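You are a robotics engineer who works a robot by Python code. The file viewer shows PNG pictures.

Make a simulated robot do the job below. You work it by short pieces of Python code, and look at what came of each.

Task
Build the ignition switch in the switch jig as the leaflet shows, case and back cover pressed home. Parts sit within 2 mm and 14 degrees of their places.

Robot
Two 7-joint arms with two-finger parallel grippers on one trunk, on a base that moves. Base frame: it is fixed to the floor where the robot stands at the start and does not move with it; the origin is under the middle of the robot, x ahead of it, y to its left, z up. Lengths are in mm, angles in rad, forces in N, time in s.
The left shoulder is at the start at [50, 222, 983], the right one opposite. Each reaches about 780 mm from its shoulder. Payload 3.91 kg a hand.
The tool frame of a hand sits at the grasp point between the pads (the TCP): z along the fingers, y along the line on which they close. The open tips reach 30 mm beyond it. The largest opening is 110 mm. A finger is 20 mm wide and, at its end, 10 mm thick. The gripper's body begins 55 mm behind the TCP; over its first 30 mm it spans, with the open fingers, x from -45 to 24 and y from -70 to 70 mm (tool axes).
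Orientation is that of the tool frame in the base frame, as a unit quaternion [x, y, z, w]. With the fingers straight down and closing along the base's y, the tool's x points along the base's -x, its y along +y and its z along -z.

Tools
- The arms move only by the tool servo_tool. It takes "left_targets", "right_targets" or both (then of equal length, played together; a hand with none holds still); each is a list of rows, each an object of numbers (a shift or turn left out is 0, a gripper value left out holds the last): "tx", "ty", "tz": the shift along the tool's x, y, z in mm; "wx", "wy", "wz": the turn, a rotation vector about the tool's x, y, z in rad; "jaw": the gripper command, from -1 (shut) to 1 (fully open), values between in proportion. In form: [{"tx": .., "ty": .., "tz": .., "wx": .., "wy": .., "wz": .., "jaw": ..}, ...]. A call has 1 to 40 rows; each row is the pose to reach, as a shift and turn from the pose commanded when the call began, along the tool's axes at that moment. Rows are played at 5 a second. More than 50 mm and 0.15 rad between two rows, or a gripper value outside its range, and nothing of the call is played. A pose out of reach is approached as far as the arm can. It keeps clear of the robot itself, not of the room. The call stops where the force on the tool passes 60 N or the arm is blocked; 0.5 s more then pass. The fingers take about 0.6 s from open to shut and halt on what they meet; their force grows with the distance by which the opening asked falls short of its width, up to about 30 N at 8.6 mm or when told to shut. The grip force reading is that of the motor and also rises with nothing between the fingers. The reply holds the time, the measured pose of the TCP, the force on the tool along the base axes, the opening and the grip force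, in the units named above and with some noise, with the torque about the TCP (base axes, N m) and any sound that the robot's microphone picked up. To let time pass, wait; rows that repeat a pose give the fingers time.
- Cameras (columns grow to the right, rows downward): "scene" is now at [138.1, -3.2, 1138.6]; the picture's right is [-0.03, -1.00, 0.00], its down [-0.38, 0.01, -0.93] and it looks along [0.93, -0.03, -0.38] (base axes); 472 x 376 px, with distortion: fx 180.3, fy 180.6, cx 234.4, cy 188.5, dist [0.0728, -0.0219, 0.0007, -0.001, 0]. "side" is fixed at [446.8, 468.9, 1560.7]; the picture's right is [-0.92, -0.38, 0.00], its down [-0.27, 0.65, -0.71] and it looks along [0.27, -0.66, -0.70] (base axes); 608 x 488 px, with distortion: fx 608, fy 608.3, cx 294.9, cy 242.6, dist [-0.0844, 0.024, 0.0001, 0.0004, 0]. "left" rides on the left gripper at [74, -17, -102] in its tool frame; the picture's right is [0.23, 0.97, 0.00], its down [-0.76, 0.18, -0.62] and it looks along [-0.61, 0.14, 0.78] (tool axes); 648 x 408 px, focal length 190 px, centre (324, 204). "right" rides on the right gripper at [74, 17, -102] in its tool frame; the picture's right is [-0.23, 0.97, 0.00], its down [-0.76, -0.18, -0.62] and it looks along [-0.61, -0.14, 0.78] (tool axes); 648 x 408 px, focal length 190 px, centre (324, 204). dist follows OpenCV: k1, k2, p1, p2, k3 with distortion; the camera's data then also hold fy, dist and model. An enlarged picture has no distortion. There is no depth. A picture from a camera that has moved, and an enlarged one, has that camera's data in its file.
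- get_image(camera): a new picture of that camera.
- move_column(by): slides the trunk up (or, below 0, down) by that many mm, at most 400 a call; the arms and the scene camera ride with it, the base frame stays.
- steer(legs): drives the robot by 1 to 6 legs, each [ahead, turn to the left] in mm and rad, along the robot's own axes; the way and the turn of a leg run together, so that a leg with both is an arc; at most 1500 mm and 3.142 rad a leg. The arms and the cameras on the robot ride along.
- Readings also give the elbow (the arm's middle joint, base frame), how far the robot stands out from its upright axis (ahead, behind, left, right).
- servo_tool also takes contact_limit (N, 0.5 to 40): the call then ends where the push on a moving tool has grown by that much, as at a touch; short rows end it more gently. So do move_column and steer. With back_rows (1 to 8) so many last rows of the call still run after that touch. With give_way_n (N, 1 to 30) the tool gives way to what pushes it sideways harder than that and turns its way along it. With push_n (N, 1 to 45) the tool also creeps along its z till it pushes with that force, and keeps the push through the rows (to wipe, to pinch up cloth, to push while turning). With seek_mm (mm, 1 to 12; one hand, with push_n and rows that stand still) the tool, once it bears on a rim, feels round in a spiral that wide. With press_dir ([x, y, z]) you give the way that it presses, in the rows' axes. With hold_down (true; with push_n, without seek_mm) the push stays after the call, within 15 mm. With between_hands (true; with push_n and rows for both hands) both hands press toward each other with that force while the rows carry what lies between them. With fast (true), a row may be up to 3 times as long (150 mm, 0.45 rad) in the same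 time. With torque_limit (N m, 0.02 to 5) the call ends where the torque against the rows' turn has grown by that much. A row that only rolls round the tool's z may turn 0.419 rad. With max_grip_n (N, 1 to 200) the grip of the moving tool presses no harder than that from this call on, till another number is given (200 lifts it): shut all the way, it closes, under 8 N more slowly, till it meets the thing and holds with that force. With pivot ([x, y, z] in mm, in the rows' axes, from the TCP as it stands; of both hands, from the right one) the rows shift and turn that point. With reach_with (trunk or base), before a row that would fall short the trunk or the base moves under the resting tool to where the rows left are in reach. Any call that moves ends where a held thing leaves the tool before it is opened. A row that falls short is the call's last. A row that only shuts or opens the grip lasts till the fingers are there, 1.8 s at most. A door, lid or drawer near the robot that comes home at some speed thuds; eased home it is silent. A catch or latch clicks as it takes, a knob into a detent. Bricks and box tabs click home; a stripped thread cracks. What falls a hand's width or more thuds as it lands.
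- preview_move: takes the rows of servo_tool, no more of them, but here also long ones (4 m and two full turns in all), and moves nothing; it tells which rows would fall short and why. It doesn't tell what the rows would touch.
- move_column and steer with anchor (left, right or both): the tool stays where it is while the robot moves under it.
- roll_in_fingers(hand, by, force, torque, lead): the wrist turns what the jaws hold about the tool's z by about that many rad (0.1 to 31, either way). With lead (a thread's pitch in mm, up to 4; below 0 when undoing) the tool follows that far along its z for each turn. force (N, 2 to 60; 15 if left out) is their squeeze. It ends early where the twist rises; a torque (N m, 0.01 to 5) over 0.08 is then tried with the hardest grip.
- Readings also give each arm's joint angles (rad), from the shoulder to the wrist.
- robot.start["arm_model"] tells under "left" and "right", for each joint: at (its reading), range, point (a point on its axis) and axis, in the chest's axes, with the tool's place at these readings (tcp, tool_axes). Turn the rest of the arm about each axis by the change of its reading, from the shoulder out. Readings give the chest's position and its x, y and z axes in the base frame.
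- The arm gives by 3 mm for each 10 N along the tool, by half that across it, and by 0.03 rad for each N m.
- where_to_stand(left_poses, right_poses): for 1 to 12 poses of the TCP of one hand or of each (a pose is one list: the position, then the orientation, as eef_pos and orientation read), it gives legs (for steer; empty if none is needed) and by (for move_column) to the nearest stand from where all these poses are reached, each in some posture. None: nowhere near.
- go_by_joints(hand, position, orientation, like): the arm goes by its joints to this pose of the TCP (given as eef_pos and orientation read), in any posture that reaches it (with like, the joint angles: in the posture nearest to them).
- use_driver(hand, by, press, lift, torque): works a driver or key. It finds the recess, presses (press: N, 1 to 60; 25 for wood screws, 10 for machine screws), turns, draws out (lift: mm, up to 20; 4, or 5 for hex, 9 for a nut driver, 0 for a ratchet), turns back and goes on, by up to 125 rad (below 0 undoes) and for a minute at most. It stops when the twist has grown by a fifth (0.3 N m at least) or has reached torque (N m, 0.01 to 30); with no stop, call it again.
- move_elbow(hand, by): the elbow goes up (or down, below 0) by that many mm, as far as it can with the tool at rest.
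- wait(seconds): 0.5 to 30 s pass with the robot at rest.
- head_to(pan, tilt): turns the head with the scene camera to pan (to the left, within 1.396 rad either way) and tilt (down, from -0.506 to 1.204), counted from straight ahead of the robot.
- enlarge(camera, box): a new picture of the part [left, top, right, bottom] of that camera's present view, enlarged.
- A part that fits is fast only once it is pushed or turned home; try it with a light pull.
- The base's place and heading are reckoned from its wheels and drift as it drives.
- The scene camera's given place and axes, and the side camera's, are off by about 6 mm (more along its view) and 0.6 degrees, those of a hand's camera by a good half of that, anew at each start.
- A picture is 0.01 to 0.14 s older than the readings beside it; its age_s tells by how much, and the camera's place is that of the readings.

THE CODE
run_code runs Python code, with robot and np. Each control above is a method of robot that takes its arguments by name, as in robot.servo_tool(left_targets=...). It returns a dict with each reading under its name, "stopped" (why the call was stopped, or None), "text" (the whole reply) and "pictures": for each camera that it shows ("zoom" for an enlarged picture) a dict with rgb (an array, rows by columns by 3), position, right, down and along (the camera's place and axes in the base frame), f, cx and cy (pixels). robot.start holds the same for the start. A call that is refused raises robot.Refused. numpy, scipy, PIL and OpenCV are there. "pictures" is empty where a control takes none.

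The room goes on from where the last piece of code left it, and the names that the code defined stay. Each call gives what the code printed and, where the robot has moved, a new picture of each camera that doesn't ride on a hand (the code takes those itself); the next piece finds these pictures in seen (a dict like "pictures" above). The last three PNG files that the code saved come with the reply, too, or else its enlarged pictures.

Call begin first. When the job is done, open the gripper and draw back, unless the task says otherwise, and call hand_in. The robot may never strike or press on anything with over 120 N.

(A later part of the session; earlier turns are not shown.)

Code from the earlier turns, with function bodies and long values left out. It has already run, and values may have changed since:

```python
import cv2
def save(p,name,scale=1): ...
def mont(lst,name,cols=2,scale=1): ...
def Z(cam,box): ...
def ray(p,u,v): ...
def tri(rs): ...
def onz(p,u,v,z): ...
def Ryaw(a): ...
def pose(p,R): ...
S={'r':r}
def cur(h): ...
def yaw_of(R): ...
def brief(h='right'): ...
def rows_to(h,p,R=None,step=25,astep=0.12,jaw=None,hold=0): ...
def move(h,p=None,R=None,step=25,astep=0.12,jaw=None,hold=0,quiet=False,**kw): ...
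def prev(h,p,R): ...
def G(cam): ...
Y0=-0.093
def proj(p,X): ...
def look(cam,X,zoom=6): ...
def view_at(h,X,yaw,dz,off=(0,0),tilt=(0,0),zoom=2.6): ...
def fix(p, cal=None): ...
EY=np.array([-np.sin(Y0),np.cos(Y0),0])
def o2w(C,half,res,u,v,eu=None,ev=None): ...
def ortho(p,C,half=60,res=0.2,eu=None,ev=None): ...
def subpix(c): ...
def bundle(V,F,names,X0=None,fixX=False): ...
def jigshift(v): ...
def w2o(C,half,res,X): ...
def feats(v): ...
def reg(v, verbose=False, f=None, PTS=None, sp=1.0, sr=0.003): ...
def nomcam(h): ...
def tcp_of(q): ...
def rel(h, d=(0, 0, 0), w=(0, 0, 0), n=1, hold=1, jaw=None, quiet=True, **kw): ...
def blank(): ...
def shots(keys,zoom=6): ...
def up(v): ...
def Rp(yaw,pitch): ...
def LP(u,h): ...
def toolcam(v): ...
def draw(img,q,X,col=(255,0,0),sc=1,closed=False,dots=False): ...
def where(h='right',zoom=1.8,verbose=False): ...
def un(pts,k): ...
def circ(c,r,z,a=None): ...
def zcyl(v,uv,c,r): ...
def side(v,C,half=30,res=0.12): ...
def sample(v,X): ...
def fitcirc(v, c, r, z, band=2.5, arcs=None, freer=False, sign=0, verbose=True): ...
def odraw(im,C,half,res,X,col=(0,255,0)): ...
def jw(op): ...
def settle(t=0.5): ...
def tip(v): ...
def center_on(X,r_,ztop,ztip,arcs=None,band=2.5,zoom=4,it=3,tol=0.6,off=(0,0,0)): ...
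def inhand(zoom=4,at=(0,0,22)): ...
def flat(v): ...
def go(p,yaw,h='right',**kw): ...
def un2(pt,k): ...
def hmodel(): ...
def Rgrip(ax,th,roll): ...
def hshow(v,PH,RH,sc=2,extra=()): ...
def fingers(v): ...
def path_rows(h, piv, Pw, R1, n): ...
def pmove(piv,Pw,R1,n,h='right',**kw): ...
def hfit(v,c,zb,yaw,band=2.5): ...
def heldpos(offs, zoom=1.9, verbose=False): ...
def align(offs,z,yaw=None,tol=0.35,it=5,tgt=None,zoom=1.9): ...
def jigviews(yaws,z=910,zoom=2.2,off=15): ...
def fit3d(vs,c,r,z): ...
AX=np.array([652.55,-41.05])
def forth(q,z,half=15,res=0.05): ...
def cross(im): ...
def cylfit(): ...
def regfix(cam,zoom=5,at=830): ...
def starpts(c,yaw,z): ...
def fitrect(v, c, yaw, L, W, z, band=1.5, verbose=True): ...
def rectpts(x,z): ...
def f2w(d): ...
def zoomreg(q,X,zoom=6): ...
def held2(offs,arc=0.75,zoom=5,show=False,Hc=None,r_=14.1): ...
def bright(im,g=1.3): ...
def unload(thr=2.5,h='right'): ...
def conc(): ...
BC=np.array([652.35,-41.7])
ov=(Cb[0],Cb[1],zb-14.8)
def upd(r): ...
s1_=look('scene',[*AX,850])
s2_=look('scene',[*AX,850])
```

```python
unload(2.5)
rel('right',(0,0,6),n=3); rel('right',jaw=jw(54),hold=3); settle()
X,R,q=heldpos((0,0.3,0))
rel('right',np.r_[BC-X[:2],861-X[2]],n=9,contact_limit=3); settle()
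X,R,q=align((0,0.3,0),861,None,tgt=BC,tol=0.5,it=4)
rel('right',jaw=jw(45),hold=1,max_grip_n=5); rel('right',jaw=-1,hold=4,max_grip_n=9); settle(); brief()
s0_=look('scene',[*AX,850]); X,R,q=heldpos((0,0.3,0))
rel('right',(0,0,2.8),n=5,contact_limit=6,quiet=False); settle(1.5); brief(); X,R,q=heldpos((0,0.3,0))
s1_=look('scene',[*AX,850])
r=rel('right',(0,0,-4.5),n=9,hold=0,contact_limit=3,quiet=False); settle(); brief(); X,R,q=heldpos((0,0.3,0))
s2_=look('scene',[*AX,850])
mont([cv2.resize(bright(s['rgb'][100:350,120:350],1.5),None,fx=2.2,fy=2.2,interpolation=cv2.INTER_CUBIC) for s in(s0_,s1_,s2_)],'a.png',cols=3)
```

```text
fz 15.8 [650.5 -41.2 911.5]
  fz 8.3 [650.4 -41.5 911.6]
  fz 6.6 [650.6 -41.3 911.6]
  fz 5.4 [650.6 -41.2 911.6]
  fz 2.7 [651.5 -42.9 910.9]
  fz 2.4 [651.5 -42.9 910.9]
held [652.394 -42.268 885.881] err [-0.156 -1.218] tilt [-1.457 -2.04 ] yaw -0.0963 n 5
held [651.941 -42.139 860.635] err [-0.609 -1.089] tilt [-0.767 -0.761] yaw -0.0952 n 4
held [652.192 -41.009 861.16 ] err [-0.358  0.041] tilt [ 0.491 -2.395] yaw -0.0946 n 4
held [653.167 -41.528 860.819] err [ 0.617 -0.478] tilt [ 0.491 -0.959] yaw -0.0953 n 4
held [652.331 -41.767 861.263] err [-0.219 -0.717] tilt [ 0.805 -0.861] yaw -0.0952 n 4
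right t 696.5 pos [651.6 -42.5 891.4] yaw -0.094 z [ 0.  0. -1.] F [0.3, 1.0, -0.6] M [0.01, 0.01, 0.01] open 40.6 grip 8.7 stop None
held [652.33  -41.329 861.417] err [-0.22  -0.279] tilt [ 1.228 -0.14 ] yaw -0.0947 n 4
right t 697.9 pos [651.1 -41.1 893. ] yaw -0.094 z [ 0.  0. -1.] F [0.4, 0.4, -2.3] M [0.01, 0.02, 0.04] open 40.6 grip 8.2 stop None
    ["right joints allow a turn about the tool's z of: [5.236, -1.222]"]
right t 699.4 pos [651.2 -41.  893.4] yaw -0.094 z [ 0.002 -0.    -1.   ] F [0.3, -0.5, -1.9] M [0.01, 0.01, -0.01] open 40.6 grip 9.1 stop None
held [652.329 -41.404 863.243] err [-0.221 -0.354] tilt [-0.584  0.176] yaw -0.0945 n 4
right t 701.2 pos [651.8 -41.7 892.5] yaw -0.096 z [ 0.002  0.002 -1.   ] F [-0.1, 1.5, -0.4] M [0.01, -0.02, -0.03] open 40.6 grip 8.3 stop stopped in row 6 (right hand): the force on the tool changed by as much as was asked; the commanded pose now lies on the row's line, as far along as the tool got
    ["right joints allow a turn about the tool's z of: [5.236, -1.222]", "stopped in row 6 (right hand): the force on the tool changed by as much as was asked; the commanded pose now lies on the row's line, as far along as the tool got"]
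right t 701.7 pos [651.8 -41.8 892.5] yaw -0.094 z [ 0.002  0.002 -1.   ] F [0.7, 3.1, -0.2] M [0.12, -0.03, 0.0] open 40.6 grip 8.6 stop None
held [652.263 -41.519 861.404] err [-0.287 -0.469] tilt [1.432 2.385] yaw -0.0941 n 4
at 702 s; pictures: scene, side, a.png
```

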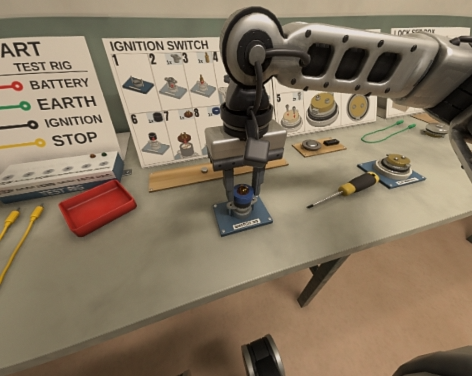

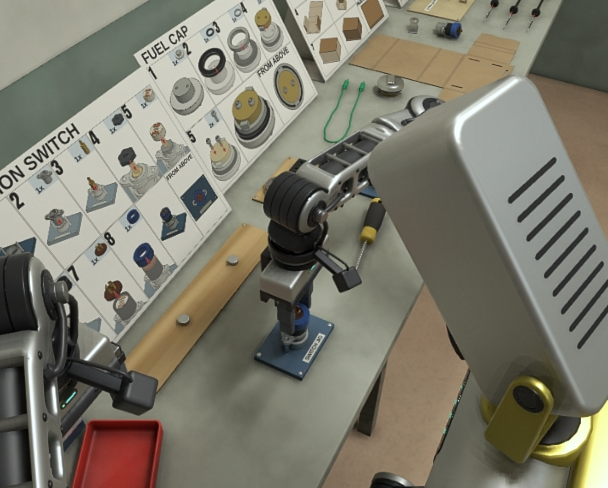

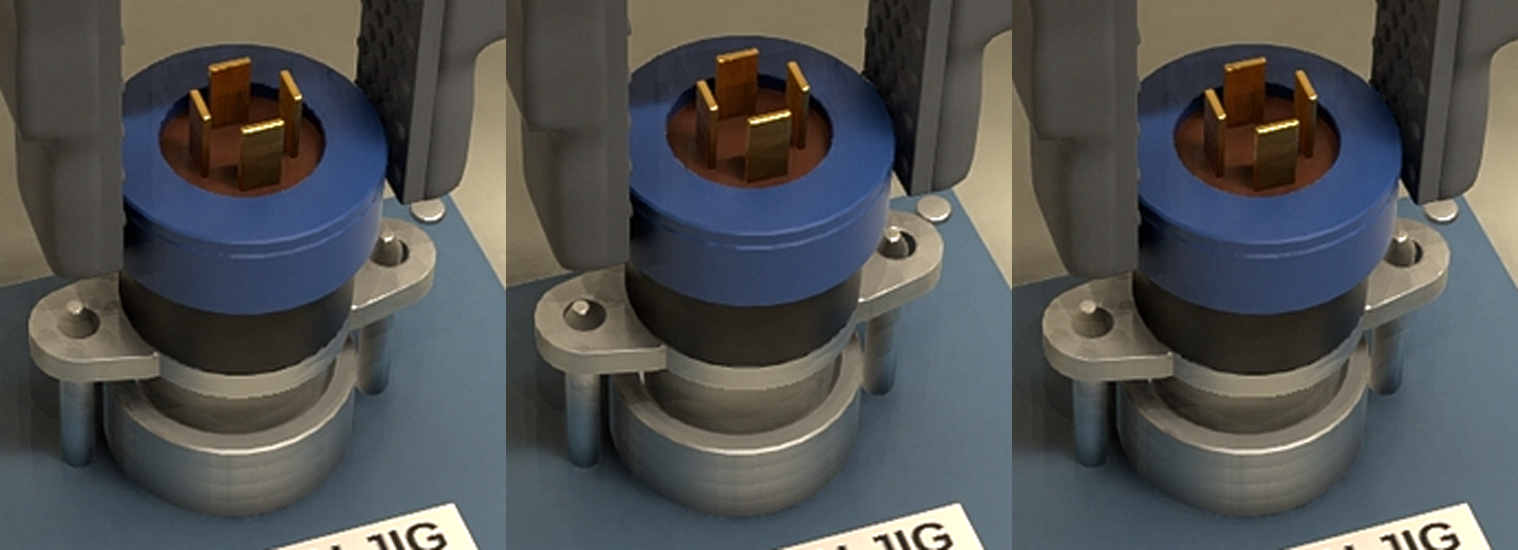

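```python
rel('right',jaw=jw(46),hold=3); rel('right',jaw=jw(64),hold=2); brief()
rel('right',(0,0,38),n=6)
JV=jigviews([-3.2,-1.66,Y0],z=928)
Ts=fit3d(JV,BC,11.8,871)
for v in JV[::2]:
    for s in(1,-1): fitcirc(v,BC+s*25*EY[:2],3.25,840.3,band=1.2,freer=True)
mont([cross(bright(ortho(v,[*AX,868],36,0.14),1.3)) for v in JV],'a.png',cols=3)
move('right',[600,-170,1010],Ryaw(Y0),quiet=False,jaw=1); settle(3)
mont([look('scene',[*AX,845]),look('side',[*AX,845])],'b.png',scale=1.3)
```

```text
right t 703.9 pos [651.5 -42.7 891.3] yaw -0.094 z [ 0.002  0.002 -1.   ] F [-0.1, -0.3, 0.4] M [0.02, 0.02, -0.02] open 64.0 grip 0.1 stop None
    ["right joints allow a turn about the tool's z of: [5.236, -1.222]"]
reg n 4 d [-0.002  0.265  0.183] [ 0.228 -0.104  1.301] rms px 0.13
reg n 5 d [0.635 0.164 0.114] [ 1.317 -1.138 -1.056] rms px 0.15
reg n 6 d [ 0.617  0.107 -0.956] [ 1.133 -0.395  0.902] rms px 0.13
circle [652.697 -41.769 871.   ] r 11.96 n 120 / 120 med 0.049
circle [652.901 -41.437 871.   ] r 11.94 n 120 / 120 med 0.046
circle [652.567 -41.4   871.   ] r 11.90 n 120 / 120 med 0.029
3d [652.706 -41.592 870.594] [0.2, 0.14, 0.12]
circle [655.15 -17.09 840.3 ] r 3.42 n 115 / 120 med 0.082
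circle [650.249 -66.452 840.3  ] r 3.45 n 120 / 120 med 0.044
circle [655.054 -16.609 840.3  ] r 3.26 n 120 / 120 med 0.037
circle [649.984 -65.883 840.3  ] r 3.40 n 85 / 120 med 0.077
right t 720.5 pos [ 600.3 -169.6 1008.8] yaw -0.092 z [-0.002  0.004 -1.   ] F [1.2, -0.1, -1.0] M [-0.01, 0.03, 0.0] open 110.1 grip 0.1 stop None
    ["right joints allow a turn about the tool's z of: [5.411, -0.873]"]
at 723 s; pictures: scene, side, a.png, b.png
```

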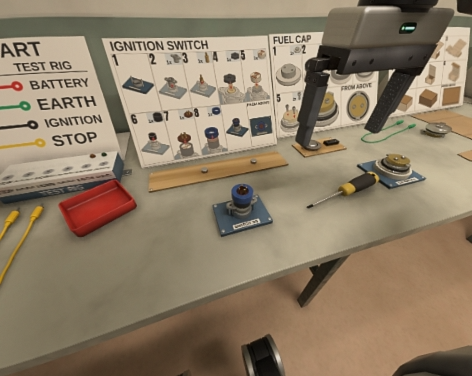

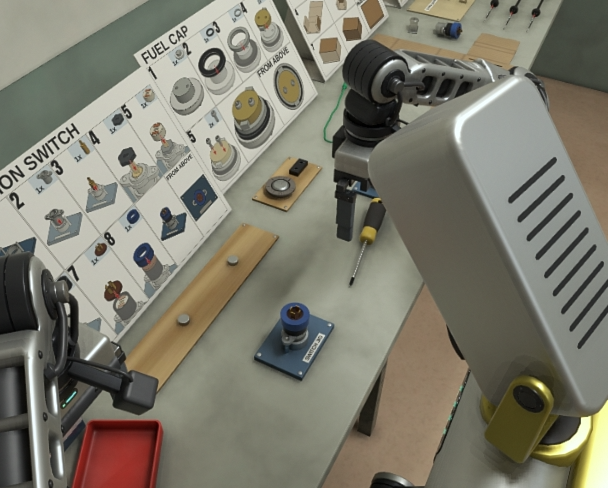

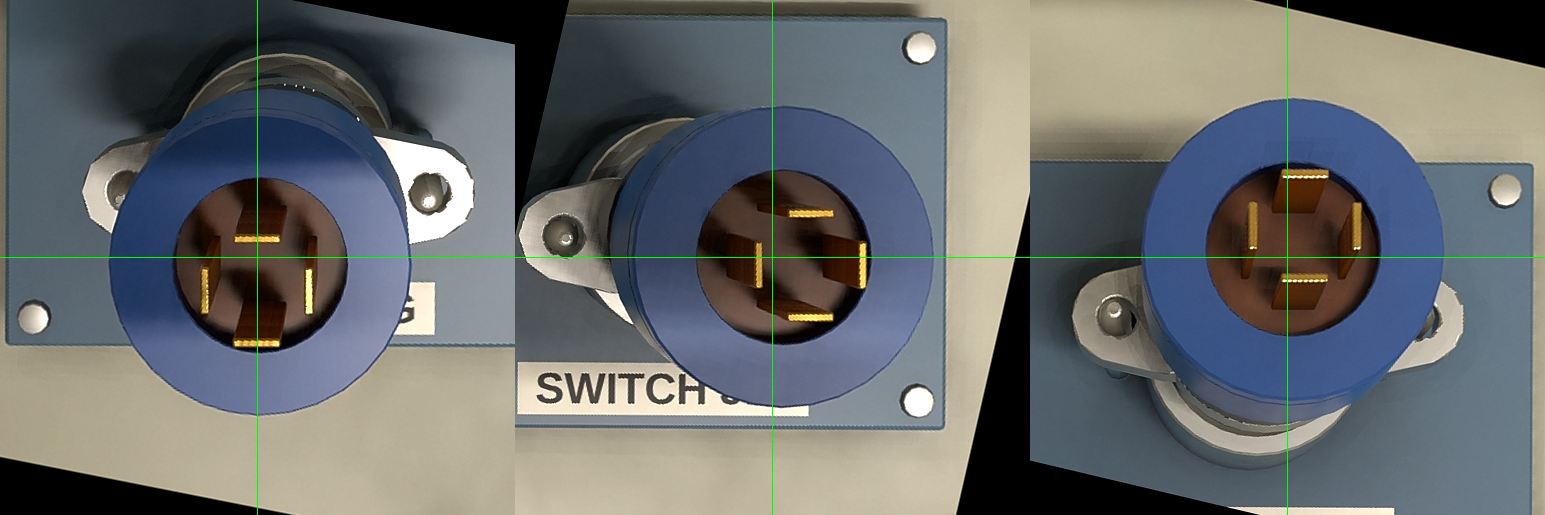

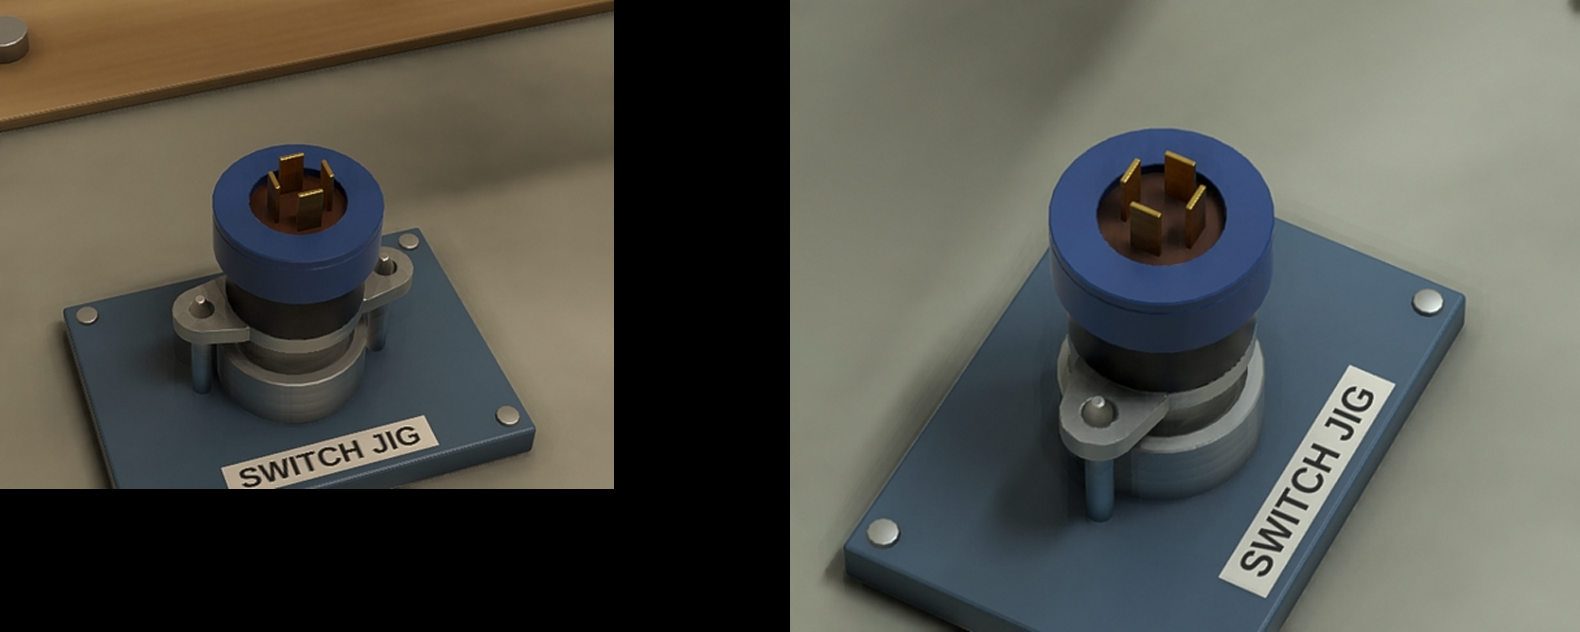

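Request:
hand_in()

```text
Handed in.
```

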